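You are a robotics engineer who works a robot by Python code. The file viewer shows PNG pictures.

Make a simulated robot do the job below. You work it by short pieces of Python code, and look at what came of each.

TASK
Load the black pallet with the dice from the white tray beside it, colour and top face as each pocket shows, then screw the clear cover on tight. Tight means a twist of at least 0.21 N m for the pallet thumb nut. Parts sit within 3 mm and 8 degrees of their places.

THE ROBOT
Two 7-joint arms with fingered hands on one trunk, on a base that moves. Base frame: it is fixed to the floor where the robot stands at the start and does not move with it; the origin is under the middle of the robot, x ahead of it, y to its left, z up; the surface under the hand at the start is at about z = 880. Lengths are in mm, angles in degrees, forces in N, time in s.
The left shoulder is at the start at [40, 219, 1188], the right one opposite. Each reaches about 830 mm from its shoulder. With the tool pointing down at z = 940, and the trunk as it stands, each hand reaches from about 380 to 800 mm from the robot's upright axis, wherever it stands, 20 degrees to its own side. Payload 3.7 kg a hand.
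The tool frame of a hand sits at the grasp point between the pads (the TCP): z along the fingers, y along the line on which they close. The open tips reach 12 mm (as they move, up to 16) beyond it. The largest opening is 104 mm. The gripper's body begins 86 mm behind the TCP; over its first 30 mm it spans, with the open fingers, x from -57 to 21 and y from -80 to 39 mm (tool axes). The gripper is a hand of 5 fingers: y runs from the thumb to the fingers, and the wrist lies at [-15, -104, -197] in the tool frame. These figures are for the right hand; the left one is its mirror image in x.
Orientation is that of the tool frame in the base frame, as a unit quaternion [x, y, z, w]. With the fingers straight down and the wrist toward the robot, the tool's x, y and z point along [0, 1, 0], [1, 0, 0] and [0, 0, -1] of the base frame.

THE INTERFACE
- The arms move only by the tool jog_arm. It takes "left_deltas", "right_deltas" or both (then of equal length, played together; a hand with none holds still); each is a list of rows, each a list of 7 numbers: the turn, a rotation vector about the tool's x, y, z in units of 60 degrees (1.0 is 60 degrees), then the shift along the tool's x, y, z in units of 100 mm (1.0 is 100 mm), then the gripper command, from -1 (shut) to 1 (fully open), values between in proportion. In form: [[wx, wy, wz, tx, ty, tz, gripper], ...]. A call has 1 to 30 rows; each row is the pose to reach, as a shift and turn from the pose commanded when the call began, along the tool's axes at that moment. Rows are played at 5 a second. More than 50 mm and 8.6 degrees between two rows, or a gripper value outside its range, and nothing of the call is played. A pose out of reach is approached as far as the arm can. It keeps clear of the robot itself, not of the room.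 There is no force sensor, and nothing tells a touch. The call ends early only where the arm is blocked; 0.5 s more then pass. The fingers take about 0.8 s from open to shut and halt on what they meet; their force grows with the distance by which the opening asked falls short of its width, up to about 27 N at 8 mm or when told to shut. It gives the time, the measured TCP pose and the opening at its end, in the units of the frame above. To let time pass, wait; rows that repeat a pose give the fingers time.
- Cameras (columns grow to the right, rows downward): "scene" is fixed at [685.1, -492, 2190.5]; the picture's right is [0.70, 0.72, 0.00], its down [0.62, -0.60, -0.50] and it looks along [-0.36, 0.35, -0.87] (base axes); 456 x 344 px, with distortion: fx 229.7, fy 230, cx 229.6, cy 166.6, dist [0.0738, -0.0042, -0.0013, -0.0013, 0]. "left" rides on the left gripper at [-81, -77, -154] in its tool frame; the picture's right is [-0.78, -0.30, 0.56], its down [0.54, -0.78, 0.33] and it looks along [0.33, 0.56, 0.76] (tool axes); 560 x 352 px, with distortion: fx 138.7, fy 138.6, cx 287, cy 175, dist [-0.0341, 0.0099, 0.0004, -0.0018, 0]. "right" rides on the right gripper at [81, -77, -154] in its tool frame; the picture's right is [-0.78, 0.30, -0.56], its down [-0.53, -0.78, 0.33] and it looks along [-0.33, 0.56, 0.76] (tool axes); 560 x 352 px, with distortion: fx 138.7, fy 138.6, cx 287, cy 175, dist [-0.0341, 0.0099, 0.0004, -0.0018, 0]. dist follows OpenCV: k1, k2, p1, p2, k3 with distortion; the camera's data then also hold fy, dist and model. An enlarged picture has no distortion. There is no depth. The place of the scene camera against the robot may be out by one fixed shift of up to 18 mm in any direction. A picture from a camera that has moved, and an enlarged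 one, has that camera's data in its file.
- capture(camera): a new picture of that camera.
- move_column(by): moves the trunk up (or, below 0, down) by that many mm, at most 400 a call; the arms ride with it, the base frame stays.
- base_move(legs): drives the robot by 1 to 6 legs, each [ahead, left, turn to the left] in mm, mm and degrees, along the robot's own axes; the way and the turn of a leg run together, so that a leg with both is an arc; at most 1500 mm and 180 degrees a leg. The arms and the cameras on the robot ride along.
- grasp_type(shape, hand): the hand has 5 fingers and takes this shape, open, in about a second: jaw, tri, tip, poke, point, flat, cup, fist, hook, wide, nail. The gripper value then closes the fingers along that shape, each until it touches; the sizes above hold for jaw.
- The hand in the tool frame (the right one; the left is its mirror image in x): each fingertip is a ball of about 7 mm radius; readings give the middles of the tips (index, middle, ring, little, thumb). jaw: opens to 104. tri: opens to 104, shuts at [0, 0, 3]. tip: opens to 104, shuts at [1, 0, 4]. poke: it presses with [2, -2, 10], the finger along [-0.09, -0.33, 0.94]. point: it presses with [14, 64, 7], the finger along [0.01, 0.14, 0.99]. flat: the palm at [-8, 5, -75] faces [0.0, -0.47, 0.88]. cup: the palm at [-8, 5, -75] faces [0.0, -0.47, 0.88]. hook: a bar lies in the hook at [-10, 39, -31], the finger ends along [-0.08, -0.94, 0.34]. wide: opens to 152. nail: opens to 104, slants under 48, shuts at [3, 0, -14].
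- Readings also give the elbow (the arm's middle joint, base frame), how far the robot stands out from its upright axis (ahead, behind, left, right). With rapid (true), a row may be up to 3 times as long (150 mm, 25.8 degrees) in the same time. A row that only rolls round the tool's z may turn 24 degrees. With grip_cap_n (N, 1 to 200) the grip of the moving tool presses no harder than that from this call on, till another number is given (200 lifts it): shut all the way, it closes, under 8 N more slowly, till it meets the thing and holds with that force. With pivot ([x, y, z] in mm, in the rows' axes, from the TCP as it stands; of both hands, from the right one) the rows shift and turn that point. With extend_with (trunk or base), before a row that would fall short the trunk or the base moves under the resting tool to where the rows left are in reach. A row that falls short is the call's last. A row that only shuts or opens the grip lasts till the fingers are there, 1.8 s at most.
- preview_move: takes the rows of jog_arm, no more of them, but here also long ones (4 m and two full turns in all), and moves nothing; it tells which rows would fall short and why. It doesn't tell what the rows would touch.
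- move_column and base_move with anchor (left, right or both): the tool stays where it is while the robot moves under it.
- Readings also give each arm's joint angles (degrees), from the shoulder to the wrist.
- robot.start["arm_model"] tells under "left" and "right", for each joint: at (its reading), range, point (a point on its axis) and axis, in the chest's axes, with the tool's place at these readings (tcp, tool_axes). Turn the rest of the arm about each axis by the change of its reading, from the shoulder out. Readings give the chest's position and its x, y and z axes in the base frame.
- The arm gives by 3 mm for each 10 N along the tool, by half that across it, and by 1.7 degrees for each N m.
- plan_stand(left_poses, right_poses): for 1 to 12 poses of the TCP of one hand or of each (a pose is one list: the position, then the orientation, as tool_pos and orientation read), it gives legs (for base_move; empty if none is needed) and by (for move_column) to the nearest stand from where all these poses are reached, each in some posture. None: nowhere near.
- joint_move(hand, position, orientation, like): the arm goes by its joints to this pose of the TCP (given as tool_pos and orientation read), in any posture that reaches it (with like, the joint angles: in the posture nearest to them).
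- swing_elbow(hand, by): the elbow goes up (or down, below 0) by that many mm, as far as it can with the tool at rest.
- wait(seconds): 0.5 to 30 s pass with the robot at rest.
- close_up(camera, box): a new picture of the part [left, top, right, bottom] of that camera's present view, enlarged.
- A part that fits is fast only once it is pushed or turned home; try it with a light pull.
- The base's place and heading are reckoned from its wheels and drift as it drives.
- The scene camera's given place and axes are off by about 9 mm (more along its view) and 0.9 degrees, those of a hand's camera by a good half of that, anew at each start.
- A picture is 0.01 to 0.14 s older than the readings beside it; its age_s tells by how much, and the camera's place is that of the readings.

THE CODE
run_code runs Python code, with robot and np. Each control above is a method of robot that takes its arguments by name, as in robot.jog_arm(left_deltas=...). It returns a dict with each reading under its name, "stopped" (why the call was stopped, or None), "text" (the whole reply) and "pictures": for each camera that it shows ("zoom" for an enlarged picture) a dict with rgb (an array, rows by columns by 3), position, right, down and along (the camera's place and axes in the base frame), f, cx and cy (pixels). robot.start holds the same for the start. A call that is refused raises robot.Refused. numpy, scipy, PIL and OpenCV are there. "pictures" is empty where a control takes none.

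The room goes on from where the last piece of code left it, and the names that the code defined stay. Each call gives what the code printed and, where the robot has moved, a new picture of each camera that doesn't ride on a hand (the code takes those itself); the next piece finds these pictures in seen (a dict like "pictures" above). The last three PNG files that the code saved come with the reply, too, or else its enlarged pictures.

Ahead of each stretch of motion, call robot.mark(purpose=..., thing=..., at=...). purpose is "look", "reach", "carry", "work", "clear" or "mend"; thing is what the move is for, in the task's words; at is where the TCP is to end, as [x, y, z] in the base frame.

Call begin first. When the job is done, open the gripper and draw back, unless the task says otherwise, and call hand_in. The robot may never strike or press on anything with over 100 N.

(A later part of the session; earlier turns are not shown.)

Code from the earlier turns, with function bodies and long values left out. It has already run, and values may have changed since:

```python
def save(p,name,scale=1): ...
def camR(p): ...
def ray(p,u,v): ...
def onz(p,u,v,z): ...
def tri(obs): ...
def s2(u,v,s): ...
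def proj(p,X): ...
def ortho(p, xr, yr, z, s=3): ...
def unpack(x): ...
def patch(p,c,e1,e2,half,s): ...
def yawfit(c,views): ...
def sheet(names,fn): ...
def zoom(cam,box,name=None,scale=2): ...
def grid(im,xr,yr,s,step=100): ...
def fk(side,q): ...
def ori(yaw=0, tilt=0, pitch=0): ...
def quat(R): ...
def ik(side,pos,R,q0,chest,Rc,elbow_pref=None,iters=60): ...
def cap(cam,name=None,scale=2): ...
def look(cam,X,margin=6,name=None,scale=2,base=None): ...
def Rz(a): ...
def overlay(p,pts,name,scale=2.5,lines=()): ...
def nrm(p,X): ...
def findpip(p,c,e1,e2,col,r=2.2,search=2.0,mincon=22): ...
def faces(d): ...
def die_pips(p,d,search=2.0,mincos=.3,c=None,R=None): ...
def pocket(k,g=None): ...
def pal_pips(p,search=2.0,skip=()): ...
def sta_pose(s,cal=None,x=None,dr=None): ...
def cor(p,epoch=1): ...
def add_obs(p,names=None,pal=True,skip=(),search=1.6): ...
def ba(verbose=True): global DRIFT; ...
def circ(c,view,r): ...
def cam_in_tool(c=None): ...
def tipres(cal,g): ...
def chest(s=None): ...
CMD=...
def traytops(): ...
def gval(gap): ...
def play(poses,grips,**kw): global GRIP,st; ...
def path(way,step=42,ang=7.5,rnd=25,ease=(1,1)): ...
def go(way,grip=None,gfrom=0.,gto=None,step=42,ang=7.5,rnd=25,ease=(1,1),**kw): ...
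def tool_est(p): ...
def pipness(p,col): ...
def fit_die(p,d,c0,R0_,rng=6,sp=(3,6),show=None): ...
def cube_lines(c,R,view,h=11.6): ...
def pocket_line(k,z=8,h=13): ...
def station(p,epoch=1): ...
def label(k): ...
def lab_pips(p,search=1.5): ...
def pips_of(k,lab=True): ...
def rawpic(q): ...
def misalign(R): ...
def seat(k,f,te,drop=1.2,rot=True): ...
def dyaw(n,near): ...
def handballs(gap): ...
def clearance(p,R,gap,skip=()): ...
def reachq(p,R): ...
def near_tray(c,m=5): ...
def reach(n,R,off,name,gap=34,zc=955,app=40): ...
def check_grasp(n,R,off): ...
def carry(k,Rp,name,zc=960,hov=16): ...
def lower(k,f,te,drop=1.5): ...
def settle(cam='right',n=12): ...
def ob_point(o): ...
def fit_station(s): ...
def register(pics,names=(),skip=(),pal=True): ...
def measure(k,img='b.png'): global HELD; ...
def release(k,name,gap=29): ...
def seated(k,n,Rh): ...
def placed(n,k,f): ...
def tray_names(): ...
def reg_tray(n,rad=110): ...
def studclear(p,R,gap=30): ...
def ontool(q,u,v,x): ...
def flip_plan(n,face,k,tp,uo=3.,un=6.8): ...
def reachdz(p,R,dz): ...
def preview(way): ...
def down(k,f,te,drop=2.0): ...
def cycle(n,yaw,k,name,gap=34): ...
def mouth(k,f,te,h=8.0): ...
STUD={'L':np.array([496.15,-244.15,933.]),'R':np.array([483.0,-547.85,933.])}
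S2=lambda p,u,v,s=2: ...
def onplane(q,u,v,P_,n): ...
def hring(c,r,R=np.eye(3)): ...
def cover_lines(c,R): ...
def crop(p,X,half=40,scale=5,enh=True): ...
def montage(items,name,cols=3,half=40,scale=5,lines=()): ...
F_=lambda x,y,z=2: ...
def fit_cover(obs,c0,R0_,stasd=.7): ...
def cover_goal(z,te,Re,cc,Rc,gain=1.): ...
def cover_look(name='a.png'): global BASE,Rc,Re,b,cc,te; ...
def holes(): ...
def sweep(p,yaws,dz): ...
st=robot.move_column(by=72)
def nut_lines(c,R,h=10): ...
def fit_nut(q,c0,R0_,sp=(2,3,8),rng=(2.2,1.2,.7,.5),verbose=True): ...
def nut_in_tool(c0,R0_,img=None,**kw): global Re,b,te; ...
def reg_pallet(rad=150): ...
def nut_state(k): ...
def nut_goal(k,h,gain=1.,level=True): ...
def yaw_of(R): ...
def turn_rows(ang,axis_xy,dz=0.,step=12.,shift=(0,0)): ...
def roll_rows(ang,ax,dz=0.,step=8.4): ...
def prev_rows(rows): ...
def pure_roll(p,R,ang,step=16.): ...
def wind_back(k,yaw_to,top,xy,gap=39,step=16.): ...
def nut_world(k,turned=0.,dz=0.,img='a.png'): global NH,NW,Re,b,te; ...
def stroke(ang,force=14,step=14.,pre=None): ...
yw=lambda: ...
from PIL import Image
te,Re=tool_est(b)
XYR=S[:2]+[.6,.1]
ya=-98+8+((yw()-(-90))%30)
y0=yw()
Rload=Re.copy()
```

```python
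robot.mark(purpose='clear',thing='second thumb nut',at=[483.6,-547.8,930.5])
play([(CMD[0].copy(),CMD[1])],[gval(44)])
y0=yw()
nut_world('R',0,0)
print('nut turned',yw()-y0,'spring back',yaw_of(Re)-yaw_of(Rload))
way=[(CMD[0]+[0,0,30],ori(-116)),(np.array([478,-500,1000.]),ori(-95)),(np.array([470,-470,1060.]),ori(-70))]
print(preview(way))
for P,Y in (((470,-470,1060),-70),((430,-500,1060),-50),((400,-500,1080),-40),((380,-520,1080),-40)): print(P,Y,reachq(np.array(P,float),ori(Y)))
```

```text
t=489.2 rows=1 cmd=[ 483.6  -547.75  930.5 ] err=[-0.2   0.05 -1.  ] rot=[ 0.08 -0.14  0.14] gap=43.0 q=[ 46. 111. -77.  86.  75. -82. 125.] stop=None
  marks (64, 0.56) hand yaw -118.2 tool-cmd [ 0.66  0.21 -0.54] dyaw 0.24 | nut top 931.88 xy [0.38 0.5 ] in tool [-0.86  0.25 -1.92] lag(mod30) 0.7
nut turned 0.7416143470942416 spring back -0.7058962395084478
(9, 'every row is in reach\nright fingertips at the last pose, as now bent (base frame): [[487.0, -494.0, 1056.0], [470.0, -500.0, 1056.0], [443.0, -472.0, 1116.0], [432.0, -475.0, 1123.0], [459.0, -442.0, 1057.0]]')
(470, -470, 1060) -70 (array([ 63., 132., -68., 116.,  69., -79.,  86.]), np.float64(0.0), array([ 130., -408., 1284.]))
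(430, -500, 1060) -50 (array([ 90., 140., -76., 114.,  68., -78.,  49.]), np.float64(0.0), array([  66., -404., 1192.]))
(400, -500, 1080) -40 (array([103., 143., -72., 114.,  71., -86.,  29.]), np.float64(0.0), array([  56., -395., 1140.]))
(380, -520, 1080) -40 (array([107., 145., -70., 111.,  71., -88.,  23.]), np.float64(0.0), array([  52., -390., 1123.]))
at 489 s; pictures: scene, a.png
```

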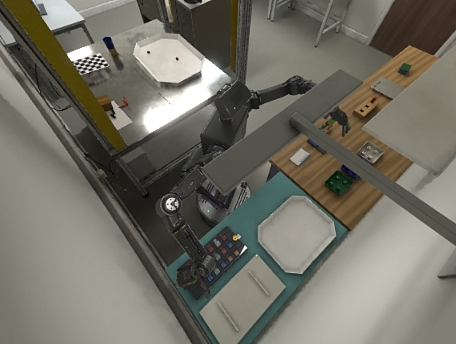

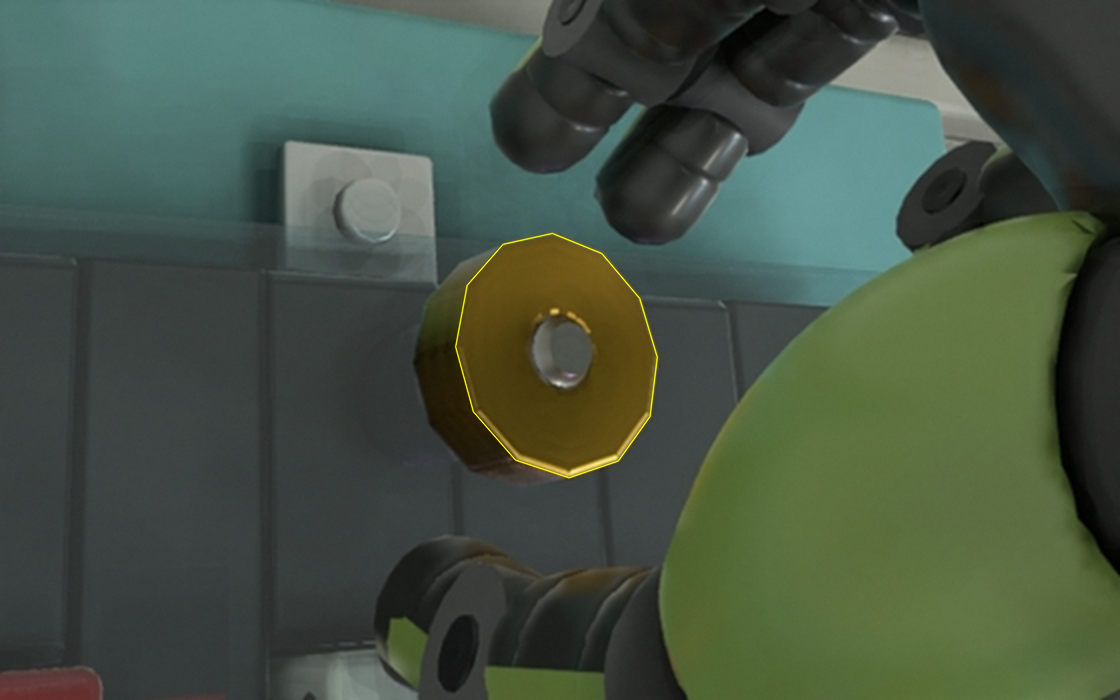

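```python
way=[(CMD[0]+[0,0,30],ori(-117)),(np.array([470,-530,1000.]),ori(-98)),(np.array([430,-510,1060.]),ori(-62))]
print(preview(way))
robot.mark(purpose='clear',thing='pallet',at=[430,-510,1060])
go(way,grip=gval(80),gfrom=.3,rnd=14)
b=settle()
zoom('scene',[174,228,252,302],'a.png',2.5)
pts=[STUD['L']+[-70,25,-15],STUD['L']+[70,25,-15],STUD['R']+[-70,-25,-15],STUD['R']+[70,-25,-15]]
pn=look('right',pts,15,base=b)
Image.fromarray(pn['rgb']).resize((1400,int(1400*pn['rgb'].shape[0]/pn['rgb'].shape[1])),Image.LANCZOS).save('b.png')
Image.fromarray(b['rgb']).resize((1120,704),Image.LANCZOS).save('c.png')
```

```text
(10, 'every row is in reach\nright fingertips at the last pose, as now bent (base frame): [[451.0, -531.0, 1056.0], [435.0, -540.0, 1056.0], [404.0, -516.0, 1116.0], [393.0, -520.0, 1123.0], [415.0, -484.0, 1057.0]]')
t=491.6 rows=10 cmd=[ 430. -510. 1060.] err=[-3.6  0.7 -0.1] rot=[ 0.03 -0.11  0.13] gap=81.4 q=[ 58. 145. -75. 114.  76. -58.  71.] stop=None
at 492 s; pictures: scene, a.png, b.png, c.png
```

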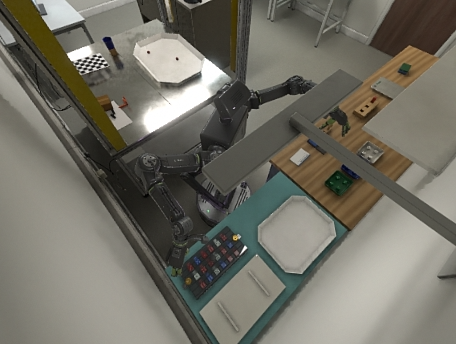

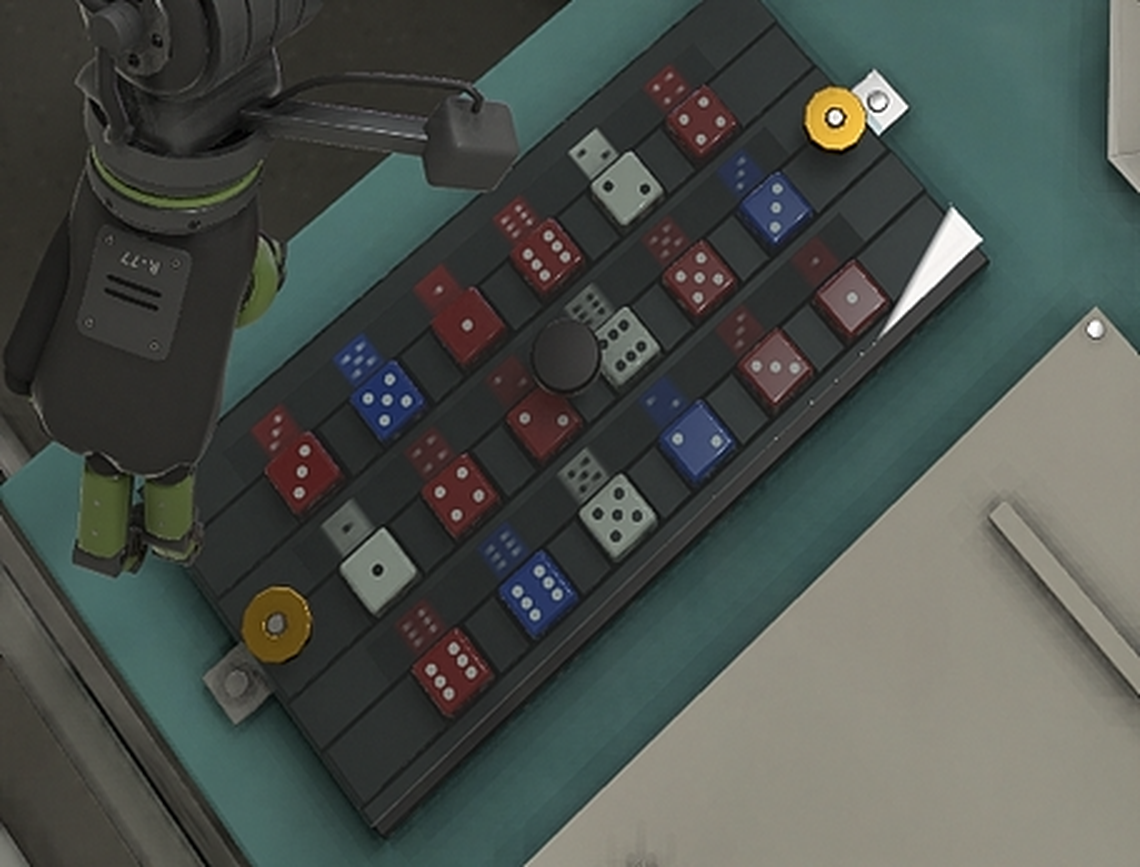

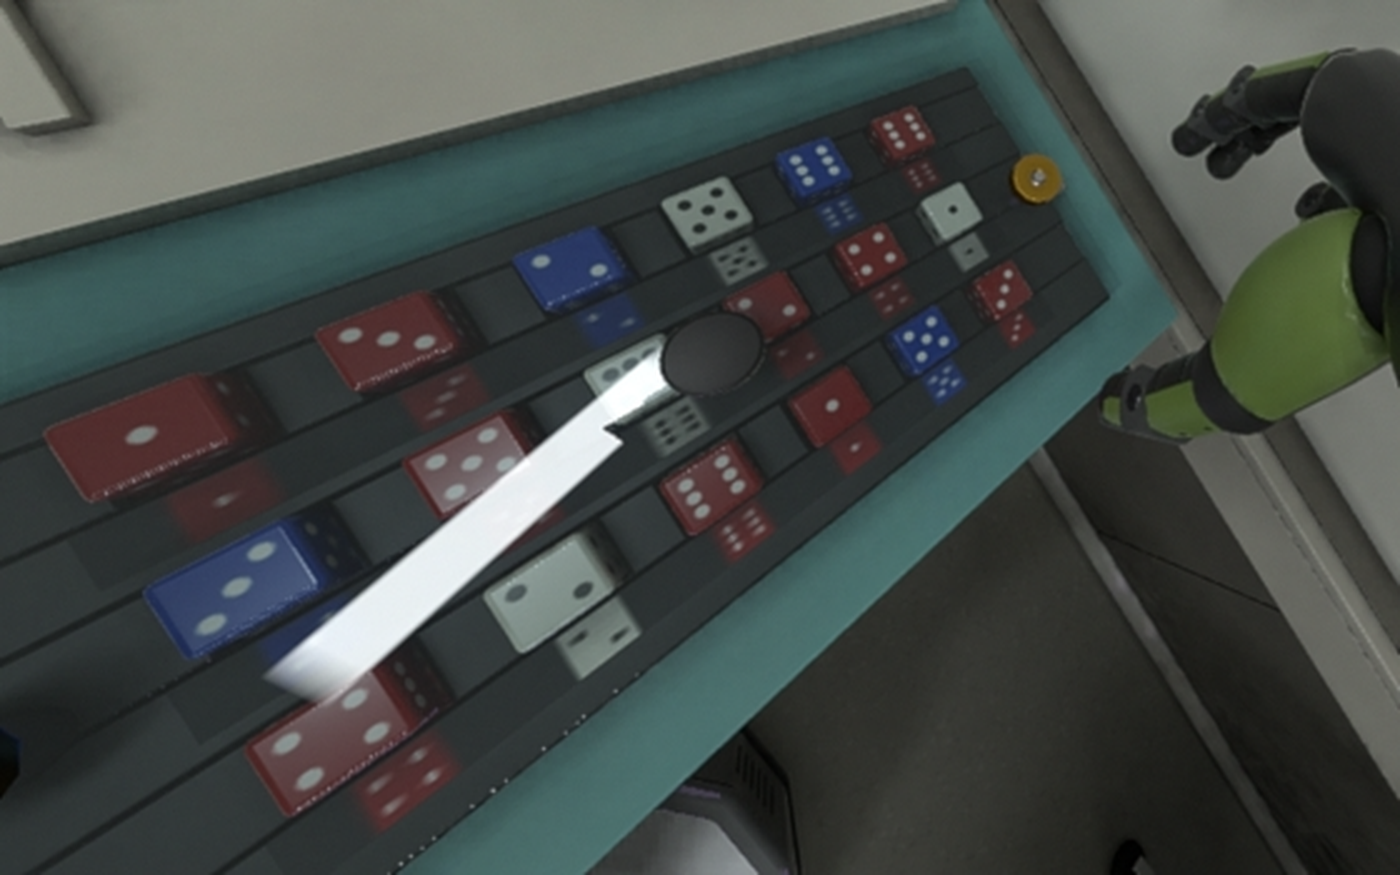

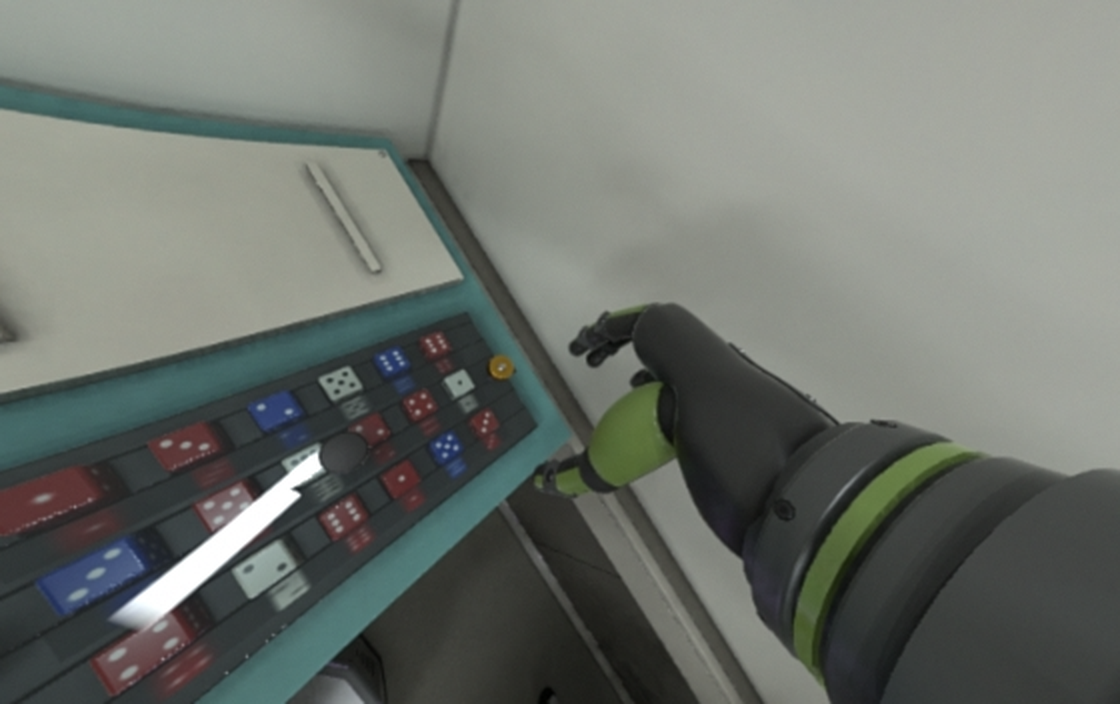

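Request:
hand_in()

```text
Handed in.
```

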